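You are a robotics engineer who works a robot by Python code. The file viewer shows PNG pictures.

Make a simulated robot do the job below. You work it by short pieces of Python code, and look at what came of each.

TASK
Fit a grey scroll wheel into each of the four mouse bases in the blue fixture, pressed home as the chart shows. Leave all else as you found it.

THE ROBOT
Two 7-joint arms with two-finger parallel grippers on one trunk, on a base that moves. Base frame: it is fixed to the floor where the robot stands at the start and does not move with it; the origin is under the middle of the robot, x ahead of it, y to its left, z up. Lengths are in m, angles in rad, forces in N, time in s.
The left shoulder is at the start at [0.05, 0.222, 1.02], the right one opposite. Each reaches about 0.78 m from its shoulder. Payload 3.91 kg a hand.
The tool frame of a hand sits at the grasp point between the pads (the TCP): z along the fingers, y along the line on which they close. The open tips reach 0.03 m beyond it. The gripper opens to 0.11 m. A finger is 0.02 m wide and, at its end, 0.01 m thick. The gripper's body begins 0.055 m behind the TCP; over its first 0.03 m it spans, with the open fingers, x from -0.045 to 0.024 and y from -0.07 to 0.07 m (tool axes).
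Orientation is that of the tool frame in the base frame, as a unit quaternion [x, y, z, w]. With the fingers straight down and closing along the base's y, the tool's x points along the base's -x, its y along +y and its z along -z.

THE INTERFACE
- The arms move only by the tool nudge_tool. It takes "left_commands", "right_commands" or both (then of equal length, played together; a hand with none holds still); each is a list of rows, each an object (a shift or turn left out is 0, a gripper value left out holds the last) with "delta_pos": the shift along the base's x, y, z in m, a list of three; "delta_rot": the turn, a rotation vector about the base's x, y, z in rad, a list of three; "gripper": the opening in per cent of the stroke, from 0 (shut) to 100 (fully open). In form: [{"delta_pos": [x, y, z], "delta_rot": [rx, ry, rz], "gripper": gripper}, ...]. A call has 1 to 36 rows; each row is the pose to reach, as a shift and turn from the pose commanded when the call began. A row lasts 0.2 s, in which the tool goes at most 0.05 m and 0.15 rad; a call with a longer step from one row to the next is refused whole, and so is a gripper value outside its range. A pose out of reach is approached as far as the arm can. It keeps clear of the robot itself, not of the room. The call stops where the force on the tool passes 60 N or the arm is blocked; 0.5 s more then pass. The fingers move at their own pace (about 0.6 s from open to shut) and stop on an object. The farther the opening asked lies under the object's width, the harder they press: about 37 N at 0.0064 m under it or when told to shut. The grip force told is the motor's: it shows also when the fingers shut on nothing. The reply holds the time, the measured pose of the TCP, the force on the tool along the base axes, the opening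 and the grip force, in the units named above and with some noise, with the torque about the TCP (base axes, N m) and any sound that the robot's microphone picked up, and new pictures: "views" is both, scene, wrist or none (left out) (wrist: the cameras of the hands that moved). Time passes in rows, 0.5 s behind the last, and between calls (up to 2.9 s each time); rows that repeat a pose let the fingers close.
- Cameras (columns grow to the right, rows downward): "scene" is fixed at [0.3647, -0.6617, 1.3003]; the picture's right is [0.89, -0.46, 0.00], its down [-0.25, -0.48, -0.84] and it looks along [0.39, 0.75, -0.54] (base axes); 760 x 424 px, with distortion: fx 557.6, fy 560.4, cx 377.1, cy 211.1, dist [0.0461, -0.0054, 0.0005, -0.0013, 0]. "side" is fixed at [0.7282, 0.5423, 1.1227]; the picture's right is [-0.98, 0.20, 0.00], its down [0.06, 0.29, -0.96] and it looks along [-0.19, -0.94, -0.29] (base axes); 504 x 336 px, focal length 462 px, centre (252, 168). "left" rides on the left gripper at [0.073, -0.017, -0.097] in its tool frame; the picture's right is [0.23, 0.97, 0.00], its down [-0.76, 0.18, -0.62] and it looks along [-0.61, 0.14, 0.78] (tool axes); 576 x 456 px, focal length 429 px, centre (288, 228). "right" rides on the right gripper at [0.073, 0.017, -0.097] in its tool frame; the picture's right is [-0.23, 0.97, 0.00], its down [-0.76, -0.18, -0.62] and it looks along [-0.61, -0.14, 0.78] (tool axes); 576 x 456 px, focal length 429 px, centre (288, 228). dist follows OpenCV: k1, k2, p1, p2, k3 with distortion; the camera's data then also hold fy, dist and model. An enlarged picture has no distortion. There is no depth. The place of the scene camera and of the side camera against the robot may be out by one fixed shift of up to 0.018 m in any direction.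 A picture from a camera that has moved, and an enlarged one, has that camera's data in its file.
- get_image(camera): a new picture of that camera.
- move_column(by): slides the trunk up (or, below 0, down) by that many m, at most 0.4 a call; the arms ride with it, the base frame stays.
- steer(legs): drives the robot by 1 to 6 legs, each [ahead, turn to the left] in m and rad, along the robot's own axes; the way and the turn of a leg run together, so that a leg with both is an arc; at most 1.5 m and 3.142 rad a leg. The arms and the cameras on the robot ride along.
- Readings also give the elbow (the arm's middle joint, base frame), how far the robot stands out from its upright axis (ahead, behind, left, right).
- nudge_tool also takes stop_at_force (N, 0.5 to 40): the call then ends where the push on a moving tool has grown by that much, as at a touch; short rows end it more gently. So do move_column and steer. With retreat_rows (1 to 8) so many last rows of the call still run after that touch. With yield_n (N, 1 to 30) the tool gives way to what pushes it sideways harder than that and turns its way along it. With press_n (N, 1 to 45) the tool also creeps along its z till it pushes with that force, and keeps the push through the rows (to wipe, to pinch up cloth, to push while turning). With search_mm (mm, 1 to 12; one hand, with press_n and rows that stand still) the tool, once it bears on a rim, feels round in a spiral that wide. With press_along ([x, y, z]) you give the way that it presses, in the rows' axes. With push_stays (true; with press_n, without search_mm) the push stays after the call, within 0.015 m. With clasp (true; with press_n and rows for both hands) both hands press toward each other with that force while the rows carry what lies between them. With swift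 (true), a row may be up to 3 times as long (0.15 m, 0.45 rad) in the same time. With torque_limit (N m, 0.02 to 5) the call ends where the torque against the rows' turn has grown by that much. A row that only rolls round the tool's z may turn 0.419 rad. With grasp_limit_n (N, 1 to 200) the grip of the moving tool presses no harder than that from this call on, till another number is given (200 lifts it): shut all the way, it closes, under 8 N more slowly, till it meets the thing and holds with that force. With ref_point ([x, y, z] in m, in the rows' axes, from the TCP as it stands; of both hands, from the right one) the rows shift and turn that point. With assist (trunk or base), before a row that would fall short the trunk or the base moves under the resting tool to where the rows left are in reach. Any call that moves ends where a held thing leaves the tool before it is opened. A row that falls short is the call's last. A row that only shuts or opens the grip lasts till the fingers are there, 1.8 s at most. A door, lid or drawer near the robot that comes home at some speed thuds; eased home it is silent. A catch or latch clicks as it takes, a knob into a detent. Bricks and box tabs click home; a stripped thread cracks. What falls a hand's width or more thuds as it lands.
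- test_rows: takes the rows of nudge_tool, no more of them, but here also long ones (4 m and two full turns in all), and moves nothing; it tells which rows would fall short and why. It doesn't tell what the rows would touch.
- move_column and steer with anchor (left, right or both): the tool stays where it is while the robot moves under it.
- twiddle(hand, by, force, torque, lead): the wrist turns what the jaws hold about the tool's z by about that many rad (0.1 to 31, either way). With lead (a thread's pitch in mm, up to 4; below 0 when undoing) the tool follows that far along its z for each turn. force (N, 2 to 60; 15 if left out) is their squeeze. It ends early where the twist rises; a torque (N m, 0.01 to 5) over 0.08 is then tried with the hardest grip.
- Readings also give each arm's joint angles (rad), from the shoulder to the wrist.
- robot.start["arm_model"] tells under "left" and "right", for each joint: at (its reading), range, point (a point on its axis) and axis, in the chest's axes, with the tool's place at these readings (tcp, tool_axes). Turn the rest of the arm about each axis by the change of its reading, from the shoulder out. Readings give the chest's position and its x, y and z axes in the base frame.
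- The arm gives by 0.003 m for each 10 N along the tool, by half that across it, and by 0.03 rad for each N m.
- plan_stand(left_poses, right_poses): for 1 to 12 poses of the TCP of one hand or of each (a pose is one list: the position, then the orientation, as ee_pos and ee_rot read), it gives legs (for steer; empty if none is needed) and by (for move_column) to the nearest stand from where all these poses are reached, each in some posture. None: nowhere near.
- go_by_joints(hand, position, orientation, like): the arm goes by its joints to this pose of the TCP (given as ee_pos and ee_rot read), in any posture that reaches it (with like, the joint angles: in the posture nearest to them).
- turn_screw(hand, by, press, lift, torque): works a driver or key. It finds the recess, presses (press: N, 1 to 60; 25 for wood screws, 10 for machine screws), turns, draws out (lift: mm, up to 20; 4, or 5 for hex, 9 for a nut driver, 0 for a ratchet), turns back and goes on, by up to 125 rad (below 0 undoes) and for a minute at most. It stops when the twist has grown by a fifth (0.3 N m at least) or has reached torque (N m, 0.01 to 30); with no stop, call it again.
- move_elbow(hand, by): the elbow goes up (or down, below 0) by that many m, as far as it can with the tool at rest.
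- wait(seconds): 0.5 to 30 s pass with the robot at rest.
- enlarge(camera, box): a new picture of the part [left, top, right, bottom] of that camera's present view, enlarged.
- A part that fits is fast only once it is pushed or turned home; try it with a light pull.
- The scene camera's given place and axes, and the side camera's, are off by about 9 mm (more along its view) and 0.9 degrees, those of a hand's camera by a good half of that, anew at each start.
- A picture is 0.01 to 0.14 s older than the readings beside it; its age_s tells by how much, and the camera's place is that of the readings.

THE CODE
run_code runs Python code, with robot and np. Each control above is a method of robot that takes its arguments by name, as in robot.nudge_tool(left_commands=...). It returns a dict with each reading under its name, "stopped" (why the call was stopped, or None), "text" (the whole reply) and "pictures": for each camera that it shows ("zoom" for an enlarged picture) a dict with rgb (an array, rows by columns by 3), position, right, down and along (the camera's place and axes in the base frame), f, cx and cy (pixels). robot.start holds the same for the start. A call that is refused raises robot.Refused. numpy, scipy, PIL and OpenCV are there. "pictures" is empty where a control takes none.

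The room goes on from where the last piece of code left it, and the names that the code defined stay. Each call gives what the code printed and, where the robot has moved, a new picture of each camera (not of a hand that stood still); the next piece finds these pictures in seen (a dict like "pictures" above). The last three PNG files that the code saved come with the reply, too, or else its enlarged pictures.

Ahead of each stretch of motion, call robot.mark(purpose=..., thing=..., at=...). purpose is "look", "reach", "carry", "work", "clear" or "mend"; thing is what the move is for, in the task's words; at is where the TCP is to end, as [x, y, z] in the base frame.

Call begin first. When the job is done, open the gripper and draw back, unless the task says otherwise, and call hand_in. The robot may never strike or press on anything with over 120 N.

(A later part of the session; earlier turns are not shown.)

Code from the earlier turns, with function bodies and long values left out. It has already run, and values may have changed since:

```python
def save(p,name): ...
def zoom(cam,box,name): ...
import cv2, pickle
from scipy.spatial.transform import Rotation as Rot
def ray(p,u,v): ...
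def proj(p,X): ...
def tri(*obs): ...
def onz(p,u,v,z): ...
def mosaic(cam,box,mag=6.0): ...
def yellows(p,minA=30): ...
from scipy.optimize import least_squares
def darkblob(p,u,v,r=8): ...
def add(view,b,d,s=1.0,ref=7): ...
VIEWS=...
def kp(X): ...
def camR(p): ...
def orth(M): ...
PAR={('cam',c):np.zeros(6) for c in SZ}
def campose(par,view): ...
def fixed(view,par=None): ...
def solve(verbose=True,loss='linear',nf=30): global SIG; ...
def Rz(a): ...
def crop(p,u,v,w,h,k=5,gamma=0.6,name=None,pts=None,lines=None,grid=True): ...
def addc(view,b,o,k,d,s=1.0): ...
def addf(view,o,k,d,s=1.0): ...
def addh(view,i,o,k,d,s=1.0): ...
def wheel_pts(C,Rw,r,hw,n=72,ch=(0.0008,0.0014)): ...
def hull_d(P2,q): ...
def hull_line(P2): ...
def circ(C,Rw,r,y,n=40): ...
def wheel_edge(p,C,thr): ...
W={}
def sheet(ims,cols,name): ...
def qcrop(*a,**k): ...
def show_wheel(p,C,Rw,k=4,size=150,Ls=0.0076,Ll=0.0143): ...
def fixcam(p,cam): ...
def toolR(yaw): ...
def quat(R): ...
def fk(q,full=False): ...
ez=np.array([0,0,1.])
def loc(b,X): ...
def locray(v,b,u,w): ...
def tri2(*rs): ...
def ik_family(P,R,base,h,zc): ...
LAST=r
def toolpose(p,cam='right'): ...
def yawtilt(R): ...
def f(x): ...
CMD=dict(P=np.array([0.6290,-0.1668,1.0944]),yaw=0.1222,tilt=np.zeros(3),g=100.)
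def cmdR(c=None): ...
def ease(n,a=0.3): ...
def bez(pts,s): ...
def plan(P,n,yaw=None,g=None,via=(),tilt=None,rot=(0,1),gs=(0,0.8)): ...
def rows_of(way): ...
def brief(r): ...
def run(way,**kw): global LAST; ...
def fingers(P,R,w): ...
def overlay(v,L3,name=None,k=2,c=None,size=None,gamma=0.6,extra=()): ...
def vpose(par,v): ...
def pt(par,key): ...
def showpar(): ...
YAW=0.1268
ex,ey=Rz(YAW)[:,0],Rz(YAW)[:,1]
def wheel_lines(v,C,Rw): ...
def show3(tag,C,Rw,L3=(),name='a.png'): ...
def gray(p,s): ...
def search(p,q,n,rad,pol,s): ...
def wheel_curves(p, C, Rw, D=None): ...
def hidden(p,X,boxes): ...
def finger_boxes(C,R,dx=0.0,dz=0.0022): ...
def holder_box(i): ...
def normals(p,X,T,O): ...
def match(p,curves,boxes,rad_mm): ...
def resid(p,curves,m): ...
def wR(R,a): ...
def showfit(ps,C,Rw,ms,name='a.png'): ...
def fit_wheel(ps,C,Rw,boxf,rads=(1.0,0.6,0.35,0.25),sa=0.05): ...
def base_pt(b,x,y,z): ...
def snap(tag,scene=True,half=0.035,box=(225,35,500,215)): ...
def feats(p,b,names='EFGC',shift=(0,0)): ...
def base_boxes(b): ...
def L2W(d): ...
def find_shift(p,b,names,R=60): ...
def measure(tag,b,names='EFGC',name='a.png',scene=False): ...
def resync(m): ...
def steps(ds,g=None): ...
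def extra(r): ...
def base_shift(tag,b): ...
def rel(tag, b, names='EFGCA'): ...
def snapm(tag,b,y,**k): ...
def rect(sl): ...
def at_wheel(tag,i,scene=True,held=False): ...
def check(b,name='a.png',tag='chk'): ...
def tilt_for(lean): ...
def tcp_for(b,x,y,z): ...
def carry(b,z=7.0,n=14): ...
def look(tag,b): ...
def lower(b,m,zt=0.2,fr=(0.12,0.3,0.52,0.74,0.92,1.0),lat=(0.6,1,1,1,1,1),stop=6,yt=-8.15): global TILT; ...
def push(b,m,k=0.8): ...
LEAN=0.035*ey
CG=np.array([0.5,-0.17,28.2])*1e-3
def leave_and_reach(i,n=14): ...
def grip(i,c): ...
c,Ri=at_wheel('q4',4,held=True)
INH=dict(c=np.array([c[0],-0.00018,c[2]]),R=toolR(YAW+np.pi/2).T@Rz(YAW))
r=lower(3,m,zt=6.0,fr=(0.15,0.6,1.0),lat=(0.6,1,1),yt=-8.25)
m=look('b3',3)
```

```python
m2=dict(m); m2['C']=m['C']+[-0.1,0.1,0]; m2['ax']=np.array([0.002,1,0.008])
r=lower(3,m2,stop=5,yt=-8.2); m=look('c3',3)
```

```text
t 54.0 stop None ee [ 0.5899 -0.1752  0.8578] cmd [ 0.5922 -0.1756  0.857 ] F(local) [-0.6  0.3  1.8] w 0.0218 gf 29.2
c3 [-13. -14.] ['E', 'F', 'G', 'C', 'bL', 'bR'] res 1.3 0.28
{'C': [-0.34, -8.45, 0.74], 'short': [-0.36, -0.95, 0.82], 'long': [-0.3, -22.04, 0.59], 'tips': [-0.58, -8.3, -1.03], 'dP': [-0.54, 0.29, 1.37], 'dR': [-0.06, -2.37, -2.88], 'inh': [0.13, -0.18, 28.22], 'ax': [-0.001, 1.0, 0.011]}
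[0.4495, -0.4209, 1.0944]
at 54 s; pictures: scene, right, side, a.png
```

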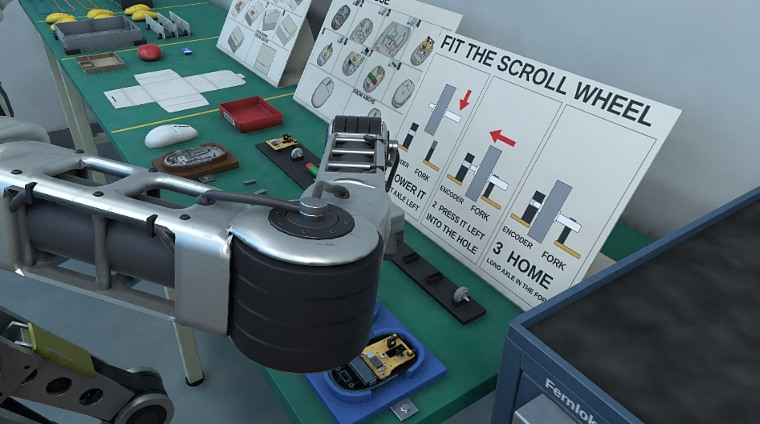

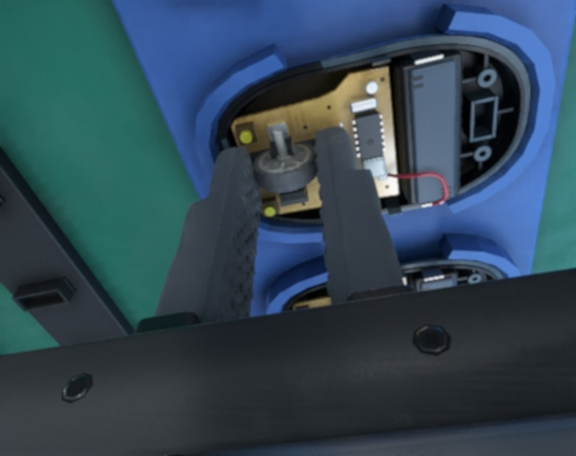

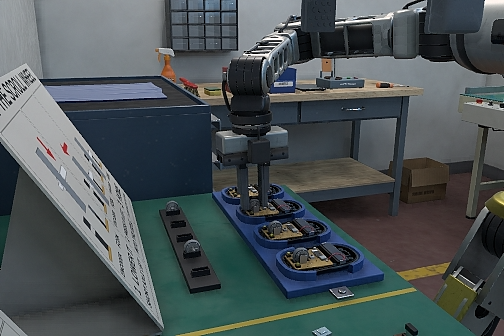

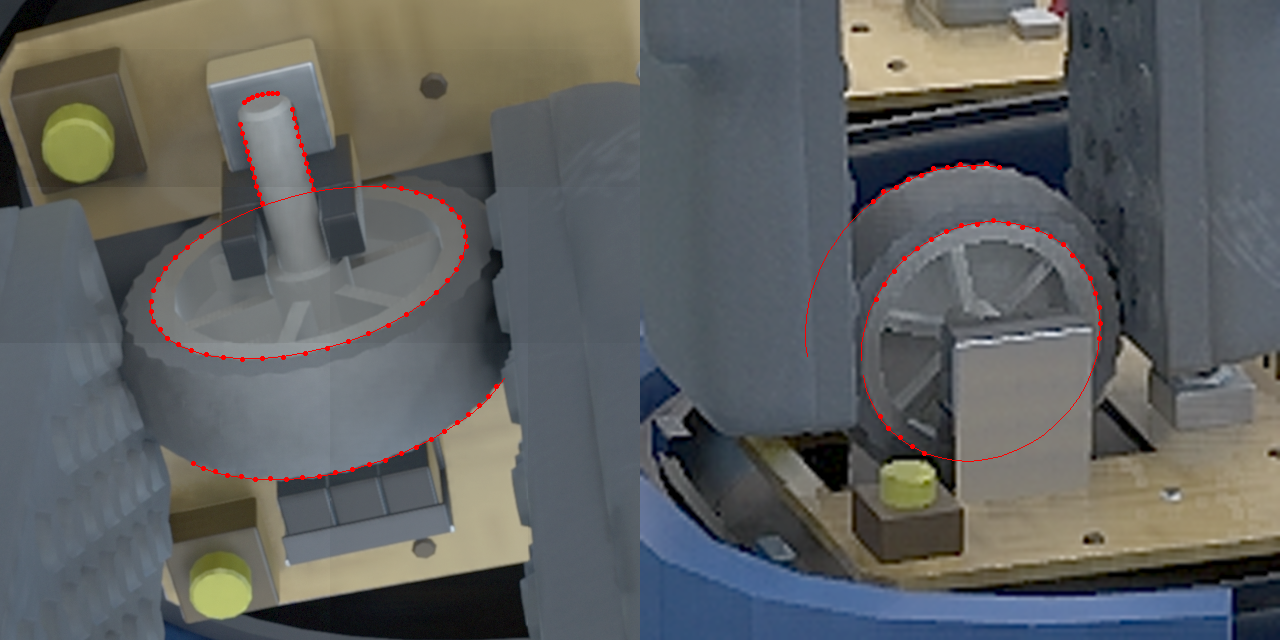

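```python
r=push(3,m,k=0.6); m=snapm('d3',3,-5.2,name='b.png')
if m['rel'][1]>-6.0 and abs(m['ax'][2])<0.03:
    r=run(steps([(0,0,0)]*7),press_n=22,press_along=[float(a) for a in ey]); extra(r)
    m=snapm('e3',3,-3.6)
```

```text
t 55.8 stop None ee [ 0.591  -0.1722  0.8567] cmd [ 0.5915 -0.1694  0.8567] F(local) [ 2.4 -3.7 -0.3] w 0.0218 gf 28.9
['right_ft_force: [2.9, -3.4, -0.3]', 'right_wrist_torque: [-0.08, -0.07, 0.0]', 'right_elbow: [0.4534, -0.4175, 1.0956]']
side marks px {'A': array([ 0.77, -0.47]), 'B': array([ 1.05, -0.27])}
d3 [-2.  1.] ['E', 'F', 'G', 'C', 'bL', 'bR'] res 2.1 0.3
{'C': [-0.27, -5.41, 0.16], 'short': [-0.26, 2.09, 0.27], 'long': [-0.28, -19.01, -0.04], 'tips': [-0.46, -5.13, -1.85], 'dP': [-0.2, -0.14, -0.22], 'dR': [1.28, -2.66, -9.11], 'inh': [0.26, -0.13, 27.99], 'ax': [0.002, 1.0, 0.015]}
actual-cmd [-0.58 -2.82  0.88]
d3 ['E', 'F', 'G', 'C', 'A', 'bL', 'bR'] res 1.1 C [-0.15 -5.44  0.04] at hole height [-0.16 -5.51  0.15] rot [-4.2  2.3 10.9] inh [ 0.17 -0.2  28.17] [0.003 0.005]
t 57.5 stop None ee [ 0.5907 -0.1674  0.8591] cmd [ 0.5915 -0.1694  0.8567] F(local) [ -0.9 -19.4   8.2] w 0.0218 gf 29.0
['right_ft_force: [1.6, -19.4, 8.2]', 'right_mean force: [2.32, -16.64, 6.13]', 'right_wrist_torque: [-0.64, 0.02, 0.06]', 'right_elbow: [0.4602, -0.4119, 1.097]']
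side marks px {'A': array([ 2.76, -1.08]), 'B': array([ 2.32, -2.52])}
e3 [ -8. -10.] ['E', 'F', 'G'] res 1.7 0.4
{'C': [-0.19, -3.31, -2.04], 'short': [-0.17, 4.18, -2.41], 'long': [-0.23, -16.89, -1.37], 'tips': [-0.5, -2.18, -3.87], 'dP': [-0.14, 1.25, -2.25], 'dR': [-0.67, 0.51, -14.68], 'inh': [1.11, -0.26, 28.15], 'ax': [0.004, 0.999, -0.049]}
actual-cmd [-0.52  0.17 -1.15]
e3 ['G', 'C', 'A'] res 0.3 C [ 2.91 -6.46  0.71] at hole height [ 2.97 -6.18  0.15] rot [52.9 -1.  -5.6] inh [ 1.08 -0.26 28.17] [-0.055  0.012]
at 58 s; pictures: scene, right, side, b.png, a.png
```

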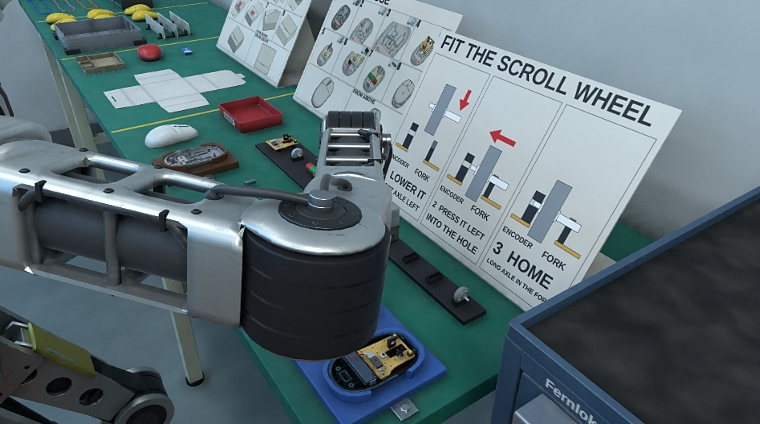

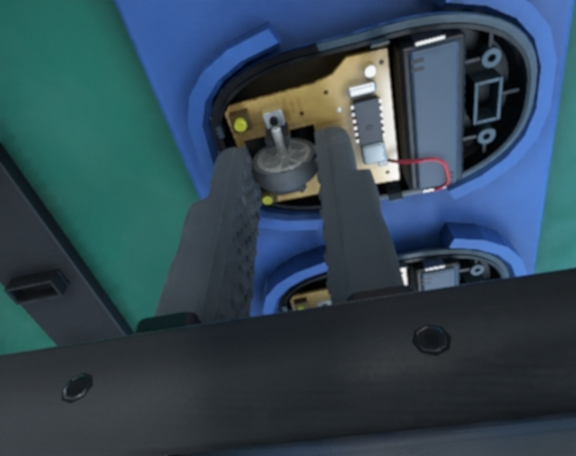

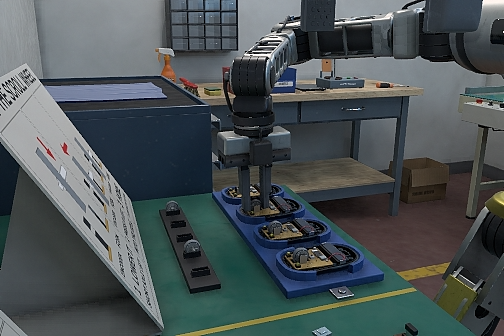

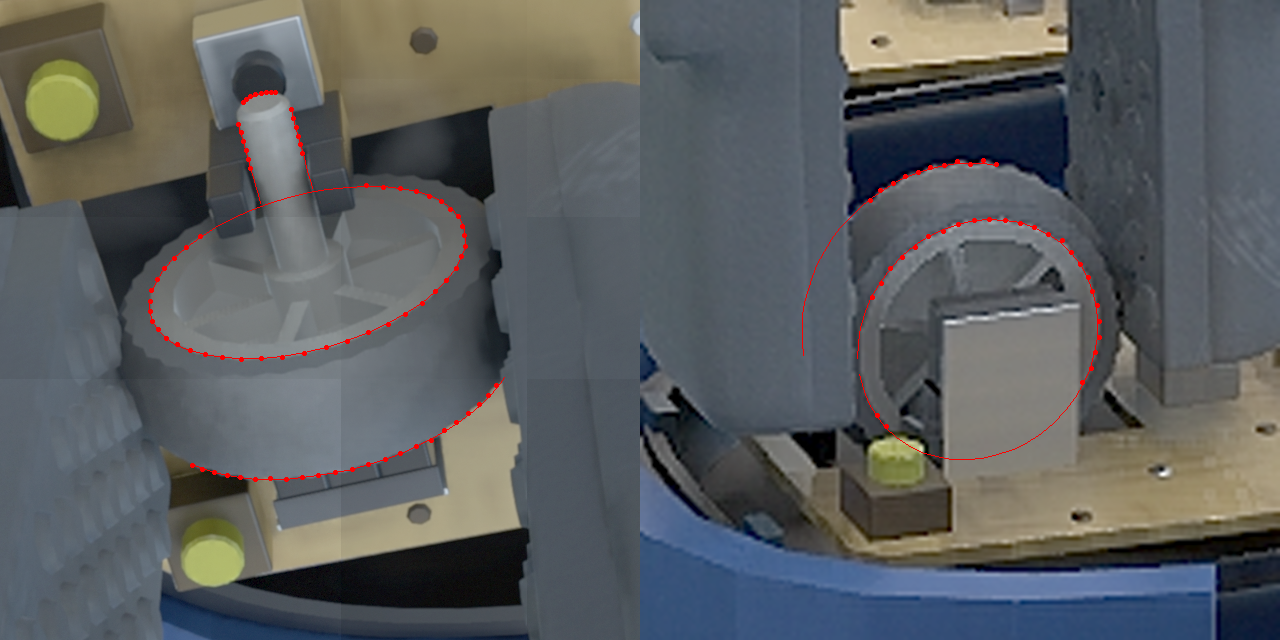

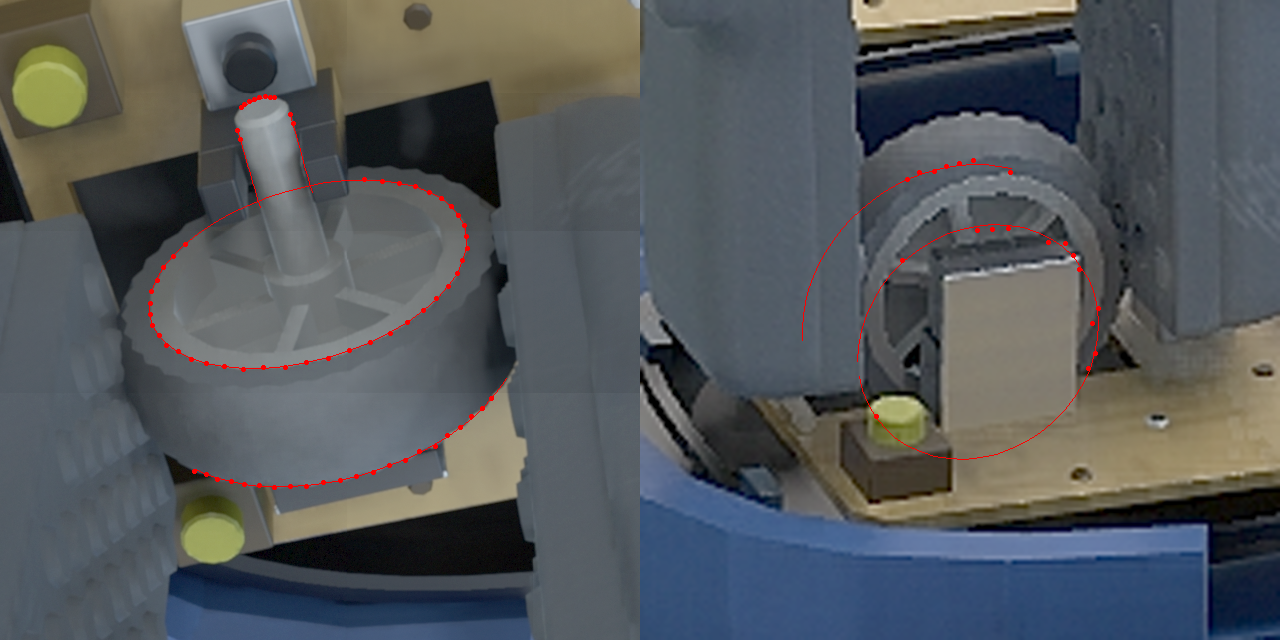

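```python
def rel(tag,b,names='EFGC'):
    v='r_'+tag; par=dict(PAR); par[('view',v)]=np.zeros(6); gray(VIEWS[v]['p'],1.5); p=fixed(v,par); P,R=vpose(par,v)
    best=None
    for dx in (0,0.6,1.2):
        for tl in (0,-0.06):
            o=fit_wheel([p],P+R@(INH['c']+[dx*1e-3,0,0]),wR(R@INH['R'],[tl,0]),lambda C:finger_boxes(C,R)+base_boxes(b),sa=0.2); s_=o[3]/sum(k[2].sum() for k in o[2][0])
            if best is None or s_<best[0]: best=(s_,o)
    C,Rw,ms,med,a=best[1]; showfit([p],C,Rw,ms,'c.png')
    g=np.log(p['rgb'][...,0].astype(np.float32)+12); d=np.pad(cv2.GaussianBlur(g,(0,0),14)-cv2.GaussianBlur(g,(0,0),7),300)
    B=PAR[('base',b)][:3]; tf=lambda x,X:(X-B)@Rot.from_rotvec(x[3:]*0.01).as_matrix().T+B+x[:3]*1e-3
    X0=np.array([pt(PAR,(b,k)) for k in names]); best=None
    for tl in (2,0,-2,-4,-6,-8):
        for yw in (-1,0,1,2,3):
            x=np.r_[0,0,0,tl*ex+yw*ez]; q=proj(p,tf(x,X0)); acc=sum(np.clip(d[v_+240:v_+361,u+240:u+361],-0.05,0.3) for u,v_ in np.round(q).astype(int))
            j=np.unravel_index(acc.argmax(),acc.shape)
            if best is None or acc.max()>best[0]: best=(acc.max(),q+[j[1]-60,j[0]-60])
    U=np.array([darkblob(p,*q,26) for q in best[1]]); Xs=X0
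    fitb=lambda:least_squares(lambda x:np.r_[(proj(p,tf(x,Xs))-U).ravel(),x[3:]/4],np.zeros(6),loss='soft_l1')
    x=fitb().x
    for k in ('bL','bR'):
        q=proj(p,tf(x,pt(PAR,(b,k))))
        try:
            u=np.array(darkblob(p,*q,42))
            if np.linalg.norm(u-q)<15: Xs=np.vstack([Xs,pt(PAR,(b,k))]); U=np.vstack([U,u])
        except Exception: pass
    s=fitb(); x=s.x
    Rb=Rot.from_rotvec(x[3:]*0.01).as_matrix(); inv=lambda X:loc(b,Rb.T@(X-B-x[:3]*1e-3)+B)*1000
    c,oc=inv(C),inv(p['position']); c2=oc+(c-oc)*(0.15-oc[2])/(c[2]-oc[2])
    print(tag,len(U),'res',np.abs(s.fun[:-3]).max().round(1),med,'C',c.round(2),'at hole height',c2.round(2),'axis',(Rz(YAW).T@Rb.T@Rw[:,1]).round(3),'base rot',(Rz(YAW).T@x[3:]*10).round(1),'inh',(R.T@(C-P)*1000).round(2)); return c2
c2=rel('e3',3)
if c2[1]>-4.8:
    r=run(steps([(0,0,0)]*5),press_n=2.0,press_along=[float(-a) for a in ey]); extra(r)
    snap('f3',scene=False,box=(225,42,515,217)); VIEWS['r_f3']['P']=tcp_for(3,-0.1,-3.8,0.2); base_shift('f3',3); rel('f3',3)
```

```text
e3 6 res 0.6 0.26 C [-0.12 -4.05 -0.35] at hole height [-0.19 -4.38  0.15] axis [0.015 1.    0.016] base rot [-62.8  12.   25.8] inh [ 1.19 -0.23 27.99]
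t 58.9 stop None ee [ 0.5906 -0.1703  0.8593] cmd [ 0.5915 -0.1694  0.8567] F(local) [1.9 5.4 1.1] w 0.0218 gf 29.3
['right_ft_force: [1.2, 5.6, 1.1]', 'right_mean force: [0.97, 0.13, 2.09]', 'right_wrist_torque: [0.19, 0.01, -0.07]', 'right_elbow: [0.4513, -0.4175, 1.0943]']
side marks px {'A': array([ 1.06, -3.05]), 'B': array([5.09, 4.67])}
f3 6 res 0.7 0.28 C [-0.07 -4.09 -0.16] at hole height [-0.11 -4.28  0.15] axis [ 0.005  1.    -0.016] base rot [-33.   27.8  10.8] inh [ 1.2  -0.24 27.98]
at 59 s; pictures: scene, side, c.png
```

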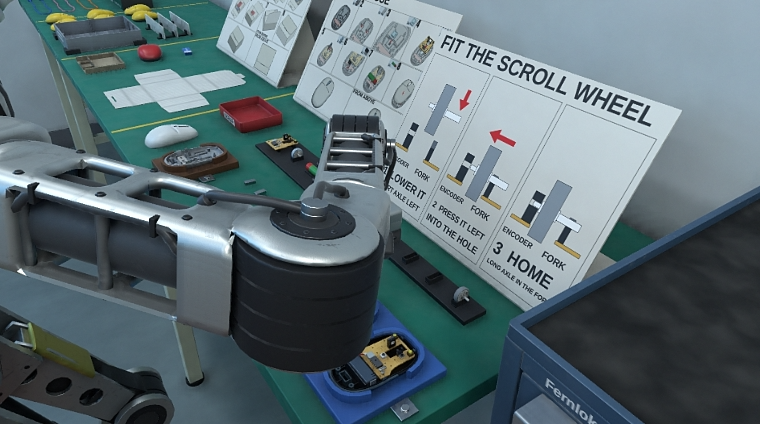

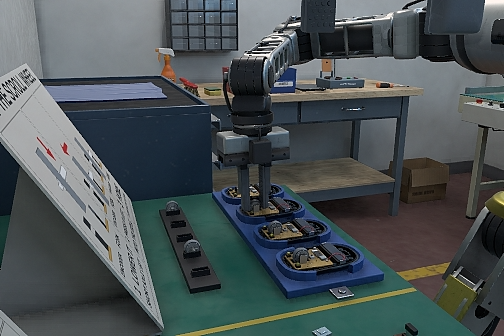

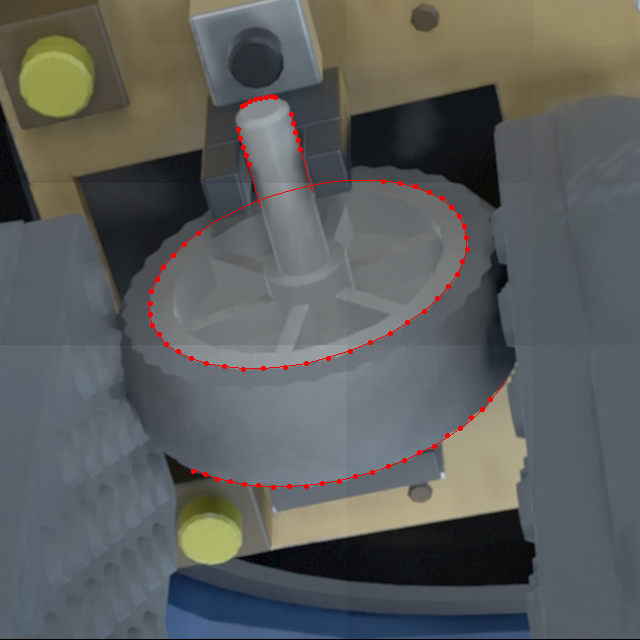

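```python
CMD['P']=CMD['P']+L2W([-0.5,-2.3,1.8])
def ee_est(r):
    p,R=fk(r['right_joint angles']); A=np.array(r['chest axes']).T
    return 0.5*(np.array(r['right_ee_pos'])+A@p+r['chest position'])
def leave(down=0.0):
    P=CMD['P']+L2W([0,0.8,-down]); up=P+[0,0,0.018]
    robot.mark(purpose='clear',thing='grey scroll wheel',at=[float(a) for a in up])
    mk=lambda P,g:dict(P=P,yaw=CMD['yaw'],tilt=CMD['tilt'],g=g)
    way=[mk(P,None),mk(P,27.)]+[mk(P+[0,0,0.018*s],None) for s in ease(3)]
    r=run(way); extra(r); e=ee_est(r)-CMD['P']; print('ee-cmd',e*1000); CMD['P']=CMD['P']+0.6*e
def reach(i,n=14):
    T=W[i]-Rot.from_rotvec(LEAN).as_matrix()@toolR(CMD['yaw'])@CG+0.001*ey
    robot.mark(purpose='reach',thing='grey scroll wheel',at=[float(a) for a in T])
    way=plan(T,n,g=30,tilt=LEAN,via=[CMD['P']+[0,0,0.015],T+[0,0,0.06],T+[0,0,0.045],T+[0,0,0.03]])
    for w in way:
        d=Rz(YAW).T@(w['P']-T)
        assert d[2]>0.0155 or abs(d[0])<0.0015,d
    return run(way)
leave(1.6); r=reach(5,13)
c,Ri=at_wheel('p5',5); base_shift_img=zoom('side',[215,175,335,275],'b.png')
```

```text
t 60.5 stop None ee [ 0.5893 -0.1718  0.8731] cmd [ 0.5912 -0.1709  0.8749] F(local) [ 0.1  0.3 -0.3] w 0.0294 gf 0.0
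['right_ft_force: [0.1, 0.3, -0.3]', 'right_wrist_torque: [-0.04, 0.0, -0.03]', 'right_elbow: [0.4512, -0.419, 1.0966]']
ee-cmd [-1.3898 -0.8331 -1.0028]
t 63.4 stop None ee [ 0.7284 -0.2186  0.8481] cmd [ 0.7291 -0.2166  0.8497] F(local) [-0.2  0.1 -0.5] w 0.0325 gf 0.0
wheel in tool [ 1.002   0.1076 25.1482] local [ -0.9876  -1.002  -25.129 ] [ 0.1047 -0.0381] 0.61
at 63 s; pictures: scene, right, side, a.png, b.png
```

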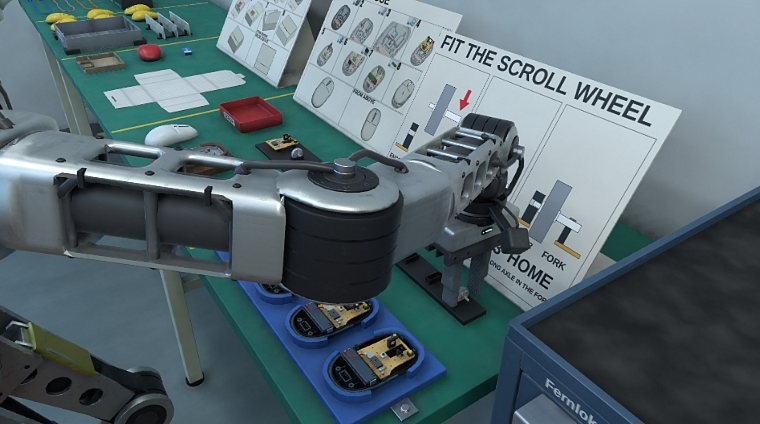

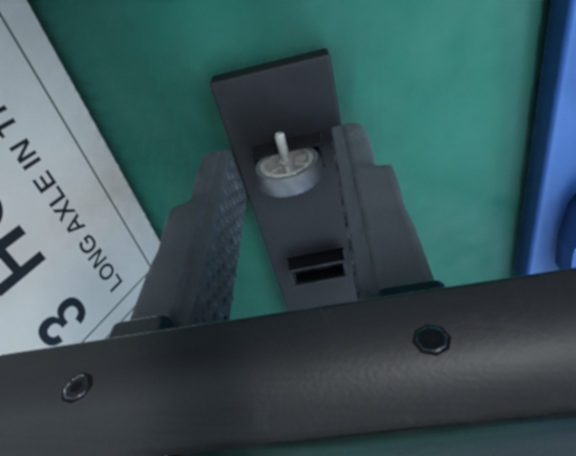

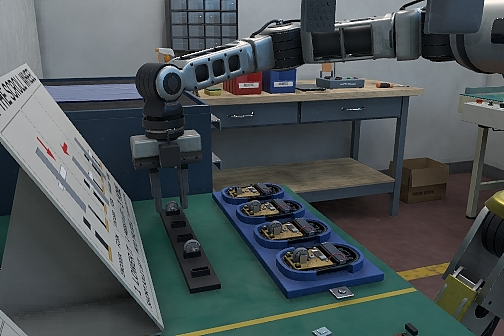

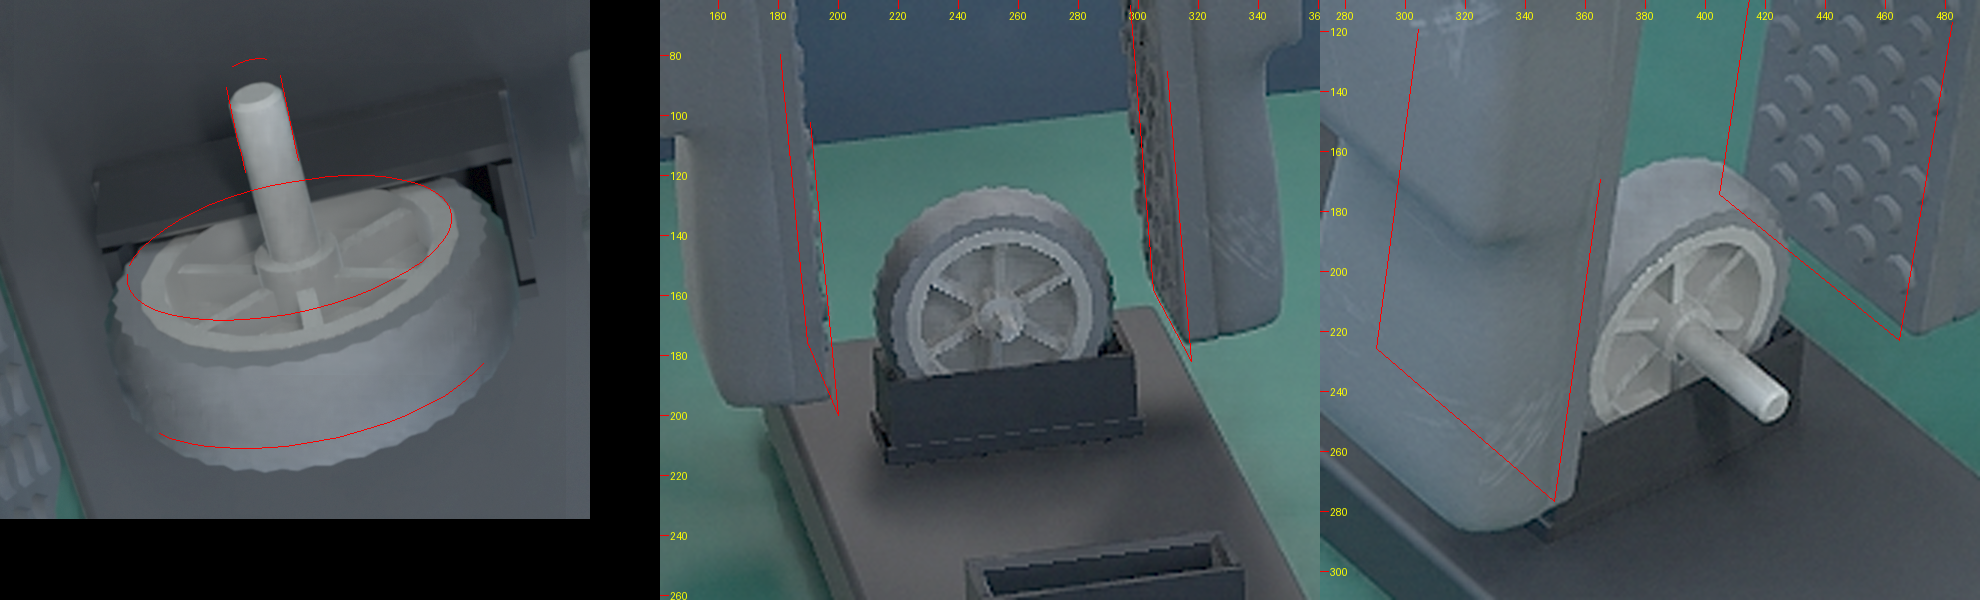

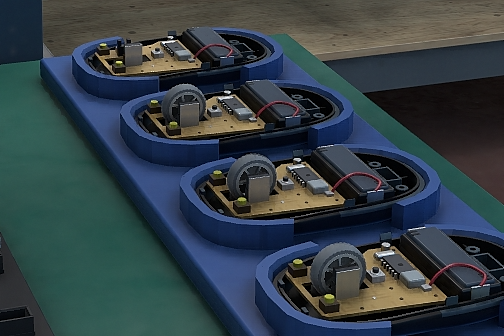

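```python
def at_wheel(tag,i,scene=True,held=False):
    snap(tag,scene=scene,box=(235,105,335,205))
    ps=[fixed('r_'+tag)]; gray(ps[0],1.5); best=None
    for dx in (-1.2,0,1.2):
        for dy in (-1.2,0,1.2,2.4,3.6):
            hb=holder_box(i)[0]; hb=[(hb[0]+L2W([dx,dy,0]),)+hb[1:]]
            o=fit_wheel(ps,W[i]+L2W([dx,dy,0]),Rz(YAW),lambda C:hb+(finger_boxes(C,cmdR()) if held else []),sa=0.02); sc_=o[3]/max(1,sum(k[2].sum() for k in o[2][0]))
            if best is None or sc_<best[0]: best=(sc_,o)
    C,Rw,ms,med,a=best[1]; c=cmdR().T@(C-CMD['P']); print('wheel in tool',c*1000,'actual-cmd',Rz(YAW).T@(W[i]-C)*1000,a,med)
    ims=[qcrop(ps[0],*proj(ps[0],C),600,600,1,0.6,lines=[proj(ps[0],cv[1]) for cv in wheel_curves(ps[0],C,Rw)],grid=False)]
    Pa=W[i]-cmdR()@c
    for v in ['si_'+tag]+(['sc_'+tag] if scene else []): ims.append(overlay(v,fingers(Pa,cmdR(),LAST['right_gripper_width']+0.0016),None,3,c=W[i],size=(220,200)))
    sheet(ims,3,'a.png'); return c,cmdR().T@Rw
c,Ri=at_wheel('p5',5)
VIEWS['si_all']=dict(cam='side',p=mosaic('side',[225,180,350,275]))
for b in (1,2,3,4): base_shift('all',b)
```

```text
wheel in tool [-0.7465  0.3306 26.8777] actual-cmd [ 0.454  -2.2465 -1.339 ] [-0.0011 -0.0021] 0.28
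side marks px {'A': array([-0.17, -0.37]), 'B': array([-0.06, -0.24])}
side marks px {'A': array([-0.05, -0.15]), 'B': array([0.  , 0.02])}
side marks px {'A': array([-0.16, -0.57]), 'B': array([-0.31, -0.41])}
side marks px {'A': array([-0.32, -0.65]), 'B': array([-0.08, -0.81])}
at 63 s; pictures: a.png
```

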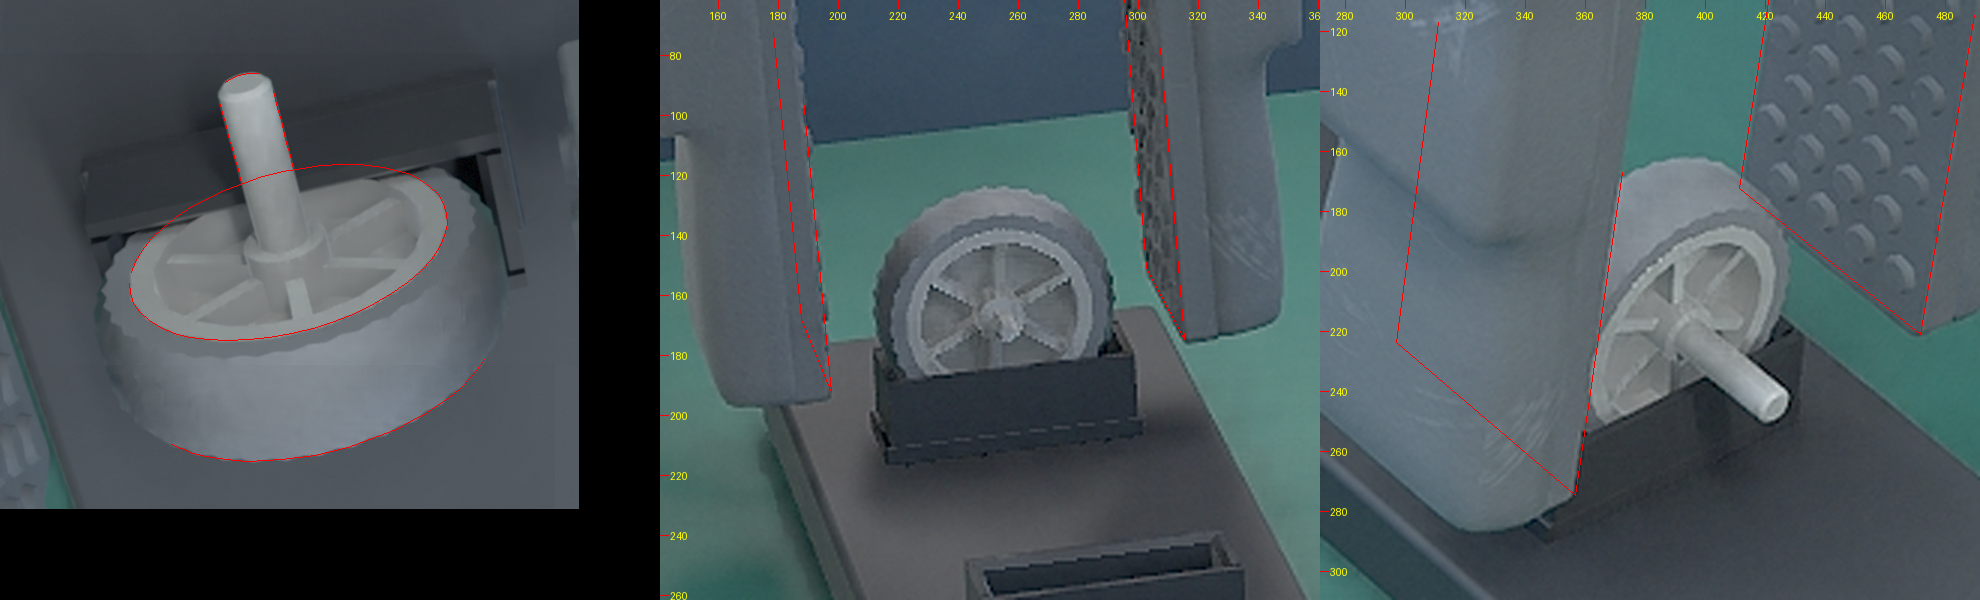

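```python
r=grip(5,c)
c,Ri=at_wheel('q5',5,held=True)
assert 0.020<r['right_gripper_width']<0.023 and 27.2<c[2]*1000<28.9 and c[0]>-0.0006
CMD['P']=CMD['P']+[0,0,-0.0012]
INH=dict(c=np.array([c[0],-0.00018,c[2]]),R=toolR(YAW+np.pi/2).T@Rz(YAW)); TILT=LEAN+0.004*ex
r=carry(4); m=look('a4',4)
```

```text
trim [-0.46  1.35  1.24]
t 64.5 stop None ee [ 0.7286 -0.2166  0.8493] cmd [ 0.7285 -0.2154  0.8509] F(local) [-0.2 -0.3 -0.2] w 0.0214 gf 29.8
wheel in tool [ 0.522  -0.2034 27.1849] actual-cmd [ 0.3887 -2.3245 -2.2524] [-0.0007 -0.0025] 0.18
Traceback (most recent call last):
  File "code56", line 4, in <module>
    assert 0.020<r['right_gripper_width']<0.023 and 27.2<c[2]*1000<28.9 and c[0]>-0.0006
           ^^^^^^^^^^^^^^^^^^^^^^^^^^^^^^^^^^^^^^^^^^^^^^^^^^^^^^^^^^^^^^^^^^^^^^^^^^^^^
AssertionError
at 65 s; pictures: scene, right, side, a.png
```

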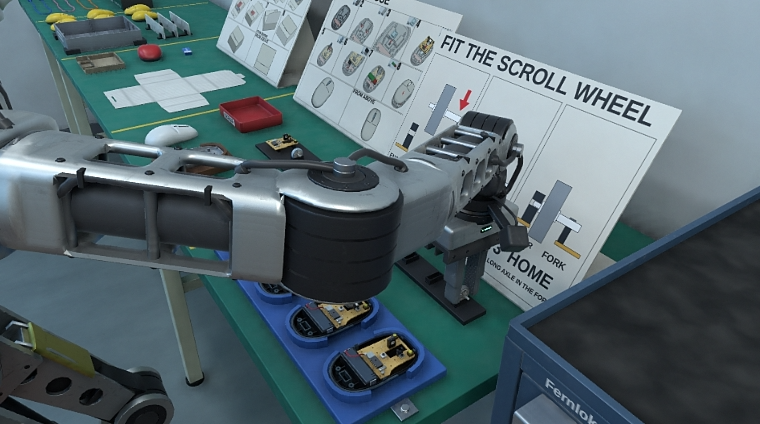

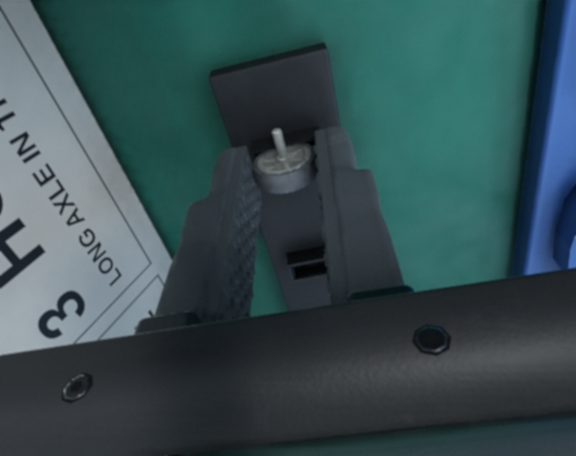

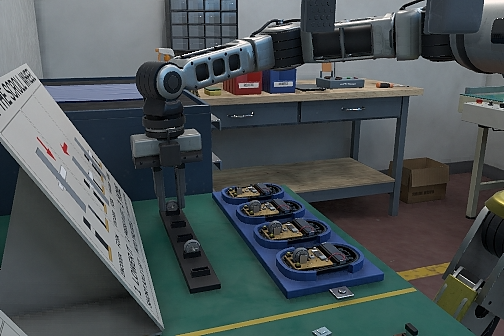

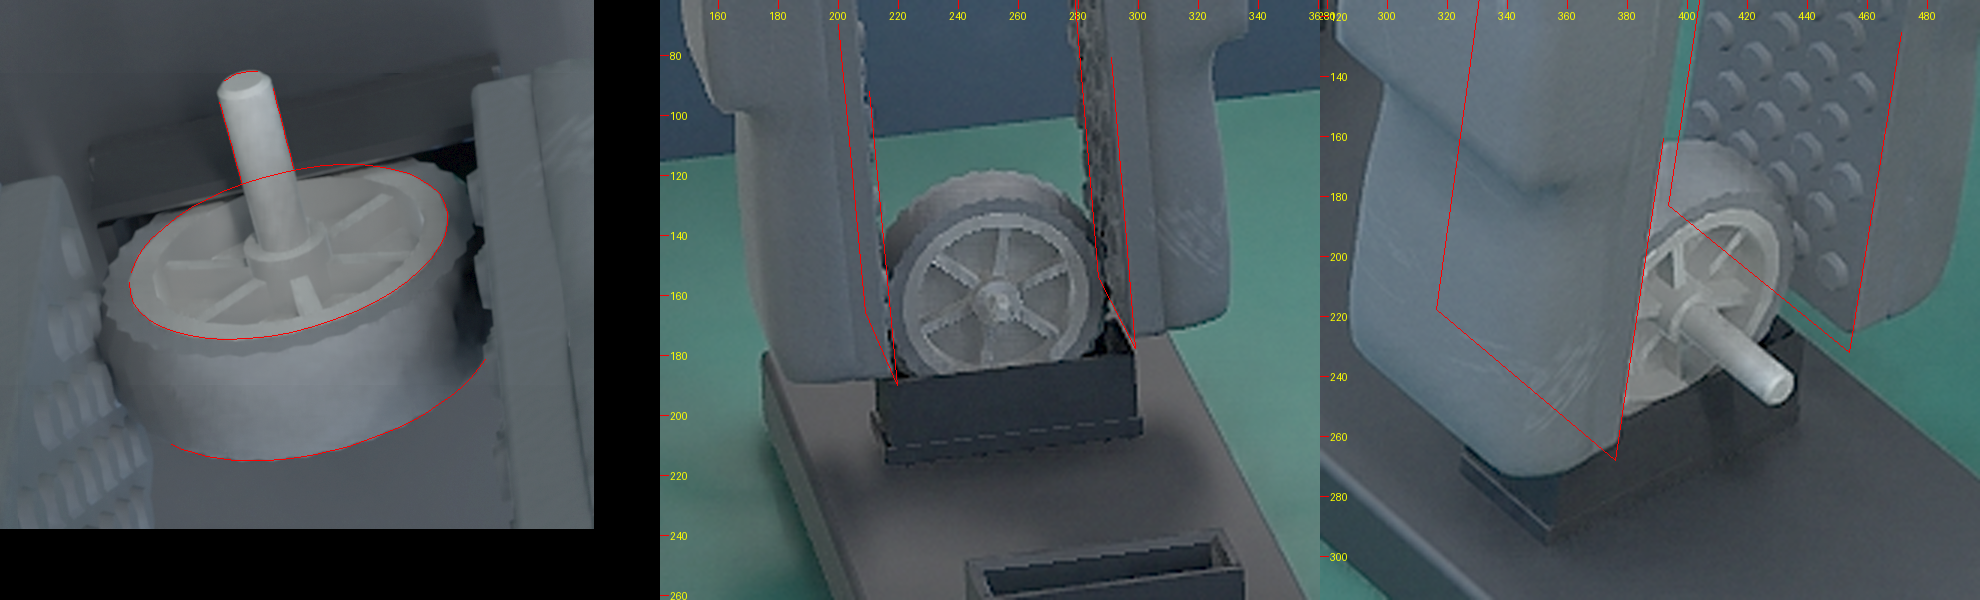

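```python
CMD['P']=CMD['P']+[0,0,-0.0012]
INH=dict(c=np.array([c[0],-0.00018,c[2]]),R=toolR(YAW+np.pi/2).T@Rz(YAW)); TILT=0.06*ey+0.004*ex
r=carry(4); m=look('a4',4)
```

```text
t 67.8 stop None ee [ 0.6036 -0.2681  0.8645] cmd [ 0.6043 -0.2678  0.8636] F(local) [-0.   0.5 -0.2] w 0.0214 gf 29.8
a4 [-15.   5.] ['E', 'F', 'G', 'C', 'bL', 'bR'] res 0.9 0.22
{'C': [-0.87, -8.7, 7.83], 'short': [-0.86, -1.2, 7.87], 'long': [-0.89, -22.3, 7.76], 'tips': [-1.24, -8.1, 4.89], 'dP': [-0.79, -0.4, 0.68], 'dR': [-0.96, 0.14, 0.37], 'inh': [0.59, -0.19, 27.04], 'ax': [0.002, 1.0, 0.005]}
[0.4007, -0.4589, 1.1024]
at 68 s; pictures: scene, right, side, a.png
```

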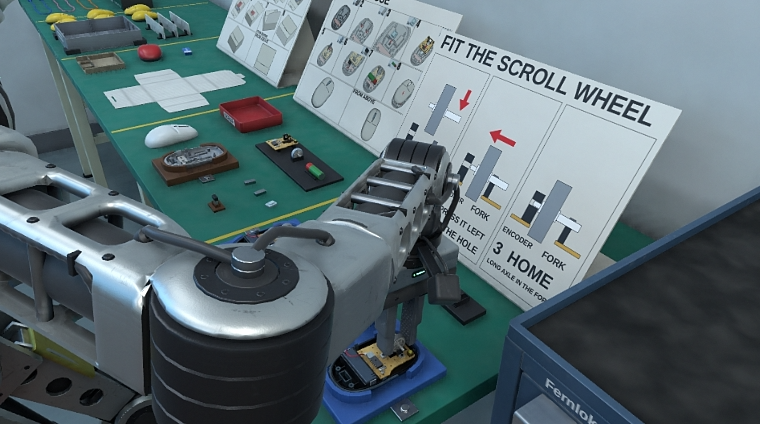

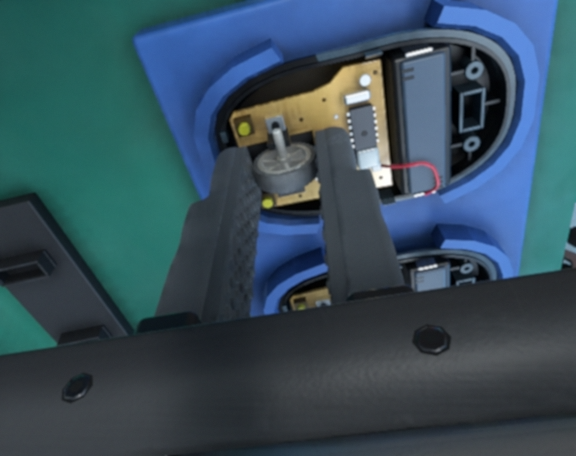

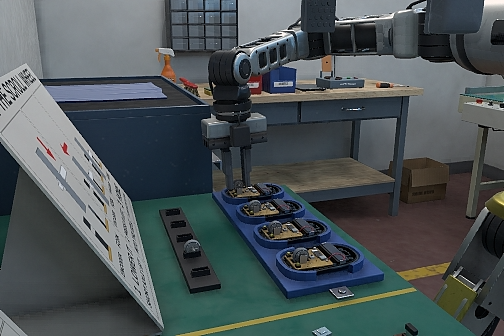

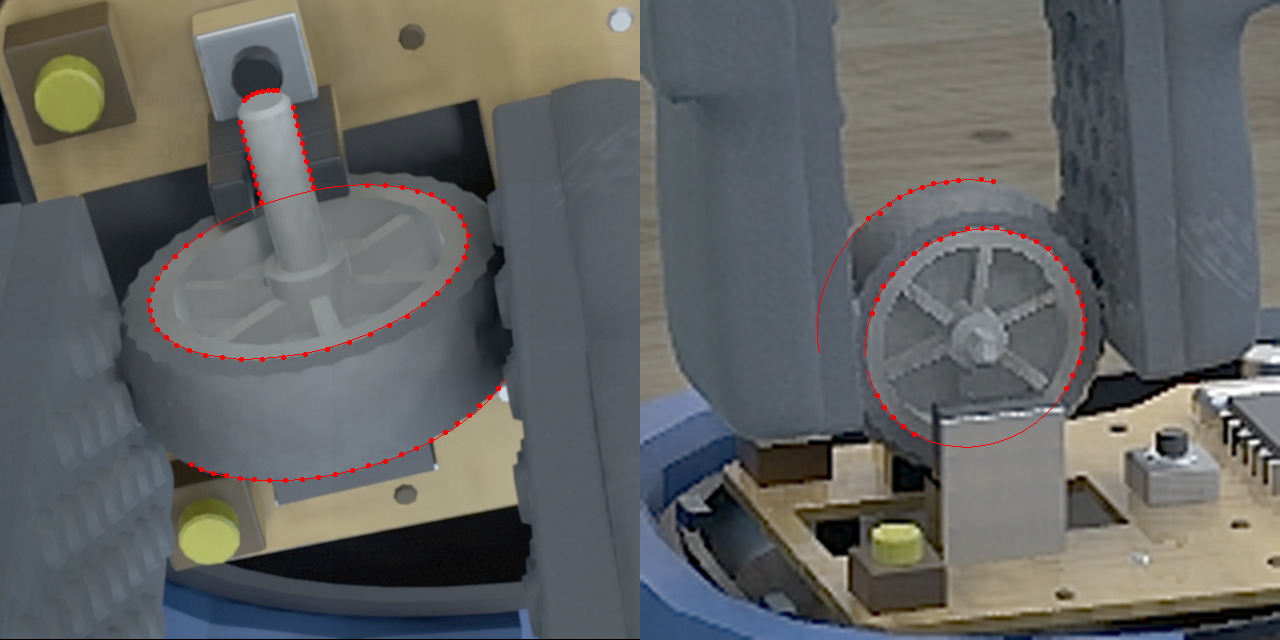

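```python
m2=dict(m); m2['C']=m['C']+[0.1,0,0]
r=lower(4,m2,stop=5,yt=-8.05,zt=0.1); m=look('b4',4)
```

```text
t 69.1 stop None ee [ 0.6041 -0.2682  0.8571] cmd [ 0.6049 -0.2671  0.8559] F(local) [0.6 1.  0. ] w 0.0214 gf 29.6
b4 [-9.  3.] ['E', 'F', 'G', 'C', 'bL', 'bR'] res 1.2 0.29
{'C': [0.31, -8.4, 1.2], 'short': [0.28, -0.9, 1.21], 'long': [0.36, -22.0, 1.16], 'tips': [-0.07, -7.86, -1.66], 'dP': [-0.32, -0.79, 1.87], 'dR': [-1.24, -0.48, 7.82], 'inh': [0.54, -0.21, 27.13], 'ax': [-0.003, 1.0, 0.002]}
[0.4038, -0.454, 1.1019]
at 69 s; pictures: scene, right, side, a.png
```

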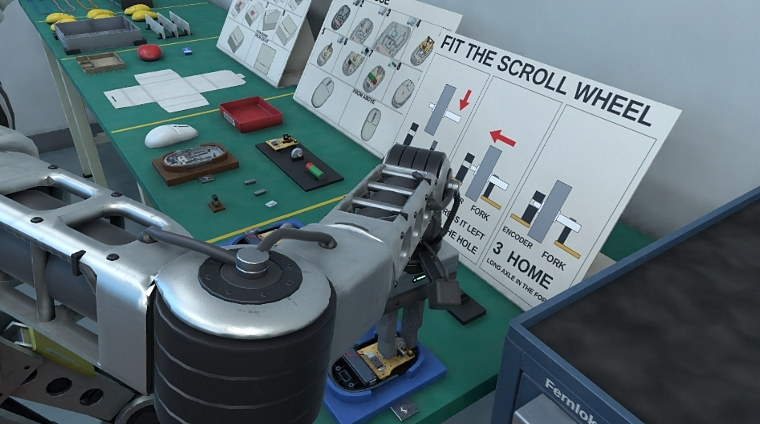

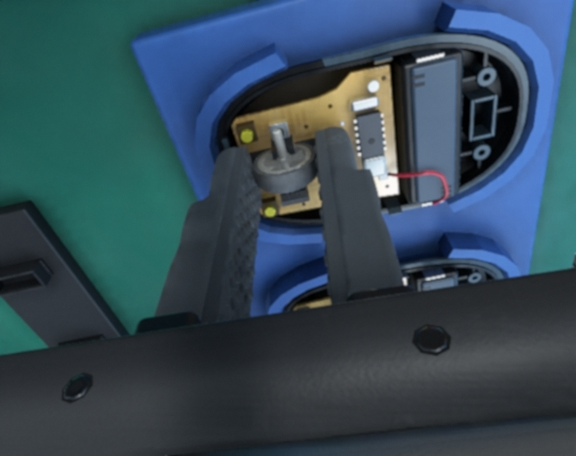

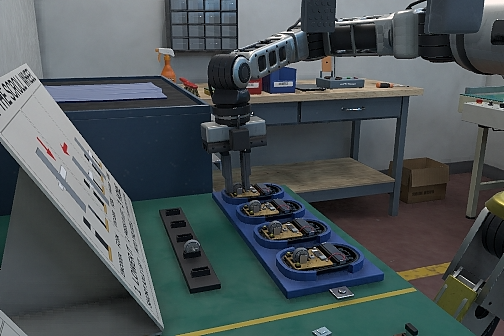

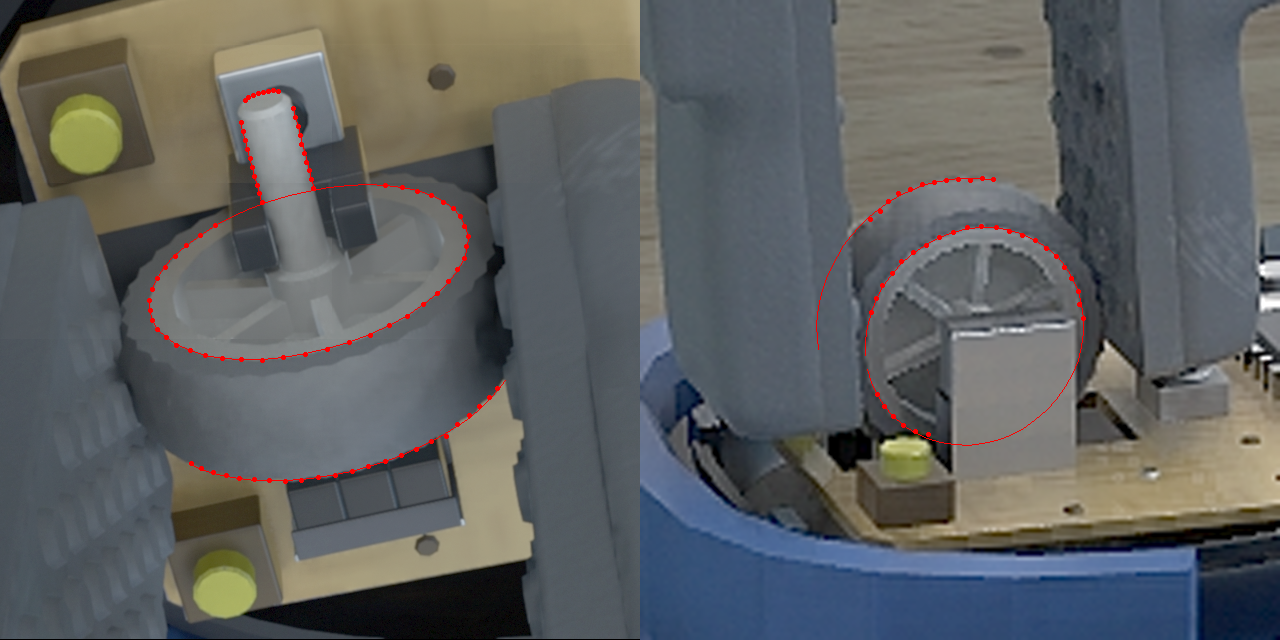

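```python
m2=dict(m); m2['C']=m['C']+[-0.25,0,0]
r=push(4,m2,k=0.9); m=snapm('c4',4,-5.2,name='b.png')
if m['rel'][1]>-6.0 and abs(m['ax'][2])<0.03:
    r=run(steps([(0,0,0)]*7),press_n=22,press_along=[float(a) for a in ey]); extra(r)
    snap('d4',scene=True,box=(225,42,515,217)); VIEWS['r_d4']['P']=tcp_for(4,-0.1,-3.4,0.2); c2=rel('d4',4)
    overlay('sc_d4',[],'a.png',2)
```

```text
t 71.0 stop None ee [ 0.6031 -0.2641  0.8565] cmd [ 0.6039 -0.2609  0.855 ] F(local) [-1.3 -5.9  1.9] w 0.0214 gf 29.9
['right_ft_force: [-0.5, -6.0, 1.9]', 'right_wrist_torque: [-0.2, 0.05, 0.02]', 'right_elbow: [0.4074, -0.454, 1.1008]']
side marks px {'A': array([-0.18, -0.55]), 'B': array([-0.24, -0.99])}
c4 [1. 3.] ['E', 'F', 'G', 'C', 'bL', 'bR'] res 3.1 0.36
{'C': [-0.06, -5.6, 0.31], 'short': [-0.01, 1.9, 0.37], 'long': [-0.15, -19.2, 0.2], 'tips': [-0.4, -4.93, -2.74], 'dP': [-0.01, -0.39, 0.01], 'dR': [1.68, -2.18, -4.97], 'inh': [0.65, -0.17, 26.93], 'ax': [0.008, 1.0, 0.008]}
actual-cmd [-0.55 -4.17  1.69]
c4 6 res 0.5 0.23 C [ 0.   -5.6  -0.19] at hole height [-0.03 -5.8   0.15] axis [ 0.02   1.    -0.016] base rot [-7.7  3.   5. ] inh [ 0.79 -0.29 27.09]
t 72.6 stop None ee [ 0.6028 -0.2617  0.8576] cmd [ 0.6039 -0.2609  0.855 ] F(local) [ -3.1 -21.    7.6] w 0.0214 gf 29.9
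['right_ft_force: [-0.4, -21.2, 7.6]', 'right_mean force: [-0.52, -17.59, 5.39]', 'right_wrist_torque: [-0.62, 0.09, 0.1]', 'right_elbow: [0.412, -0.4527, 1.0988]']
d4 6 res 0.6 0.28 C [-0.14 -4.05 -0.38] at hole height [-0.18 -4.37  0.15] axis [0.014 1.    0.018] base rot [-31.    0.6  12.5] inh [ 0.6  -0.21 27.25]
at 73 s; pictures: scene, right, side, b.png, c.png, a.png
```

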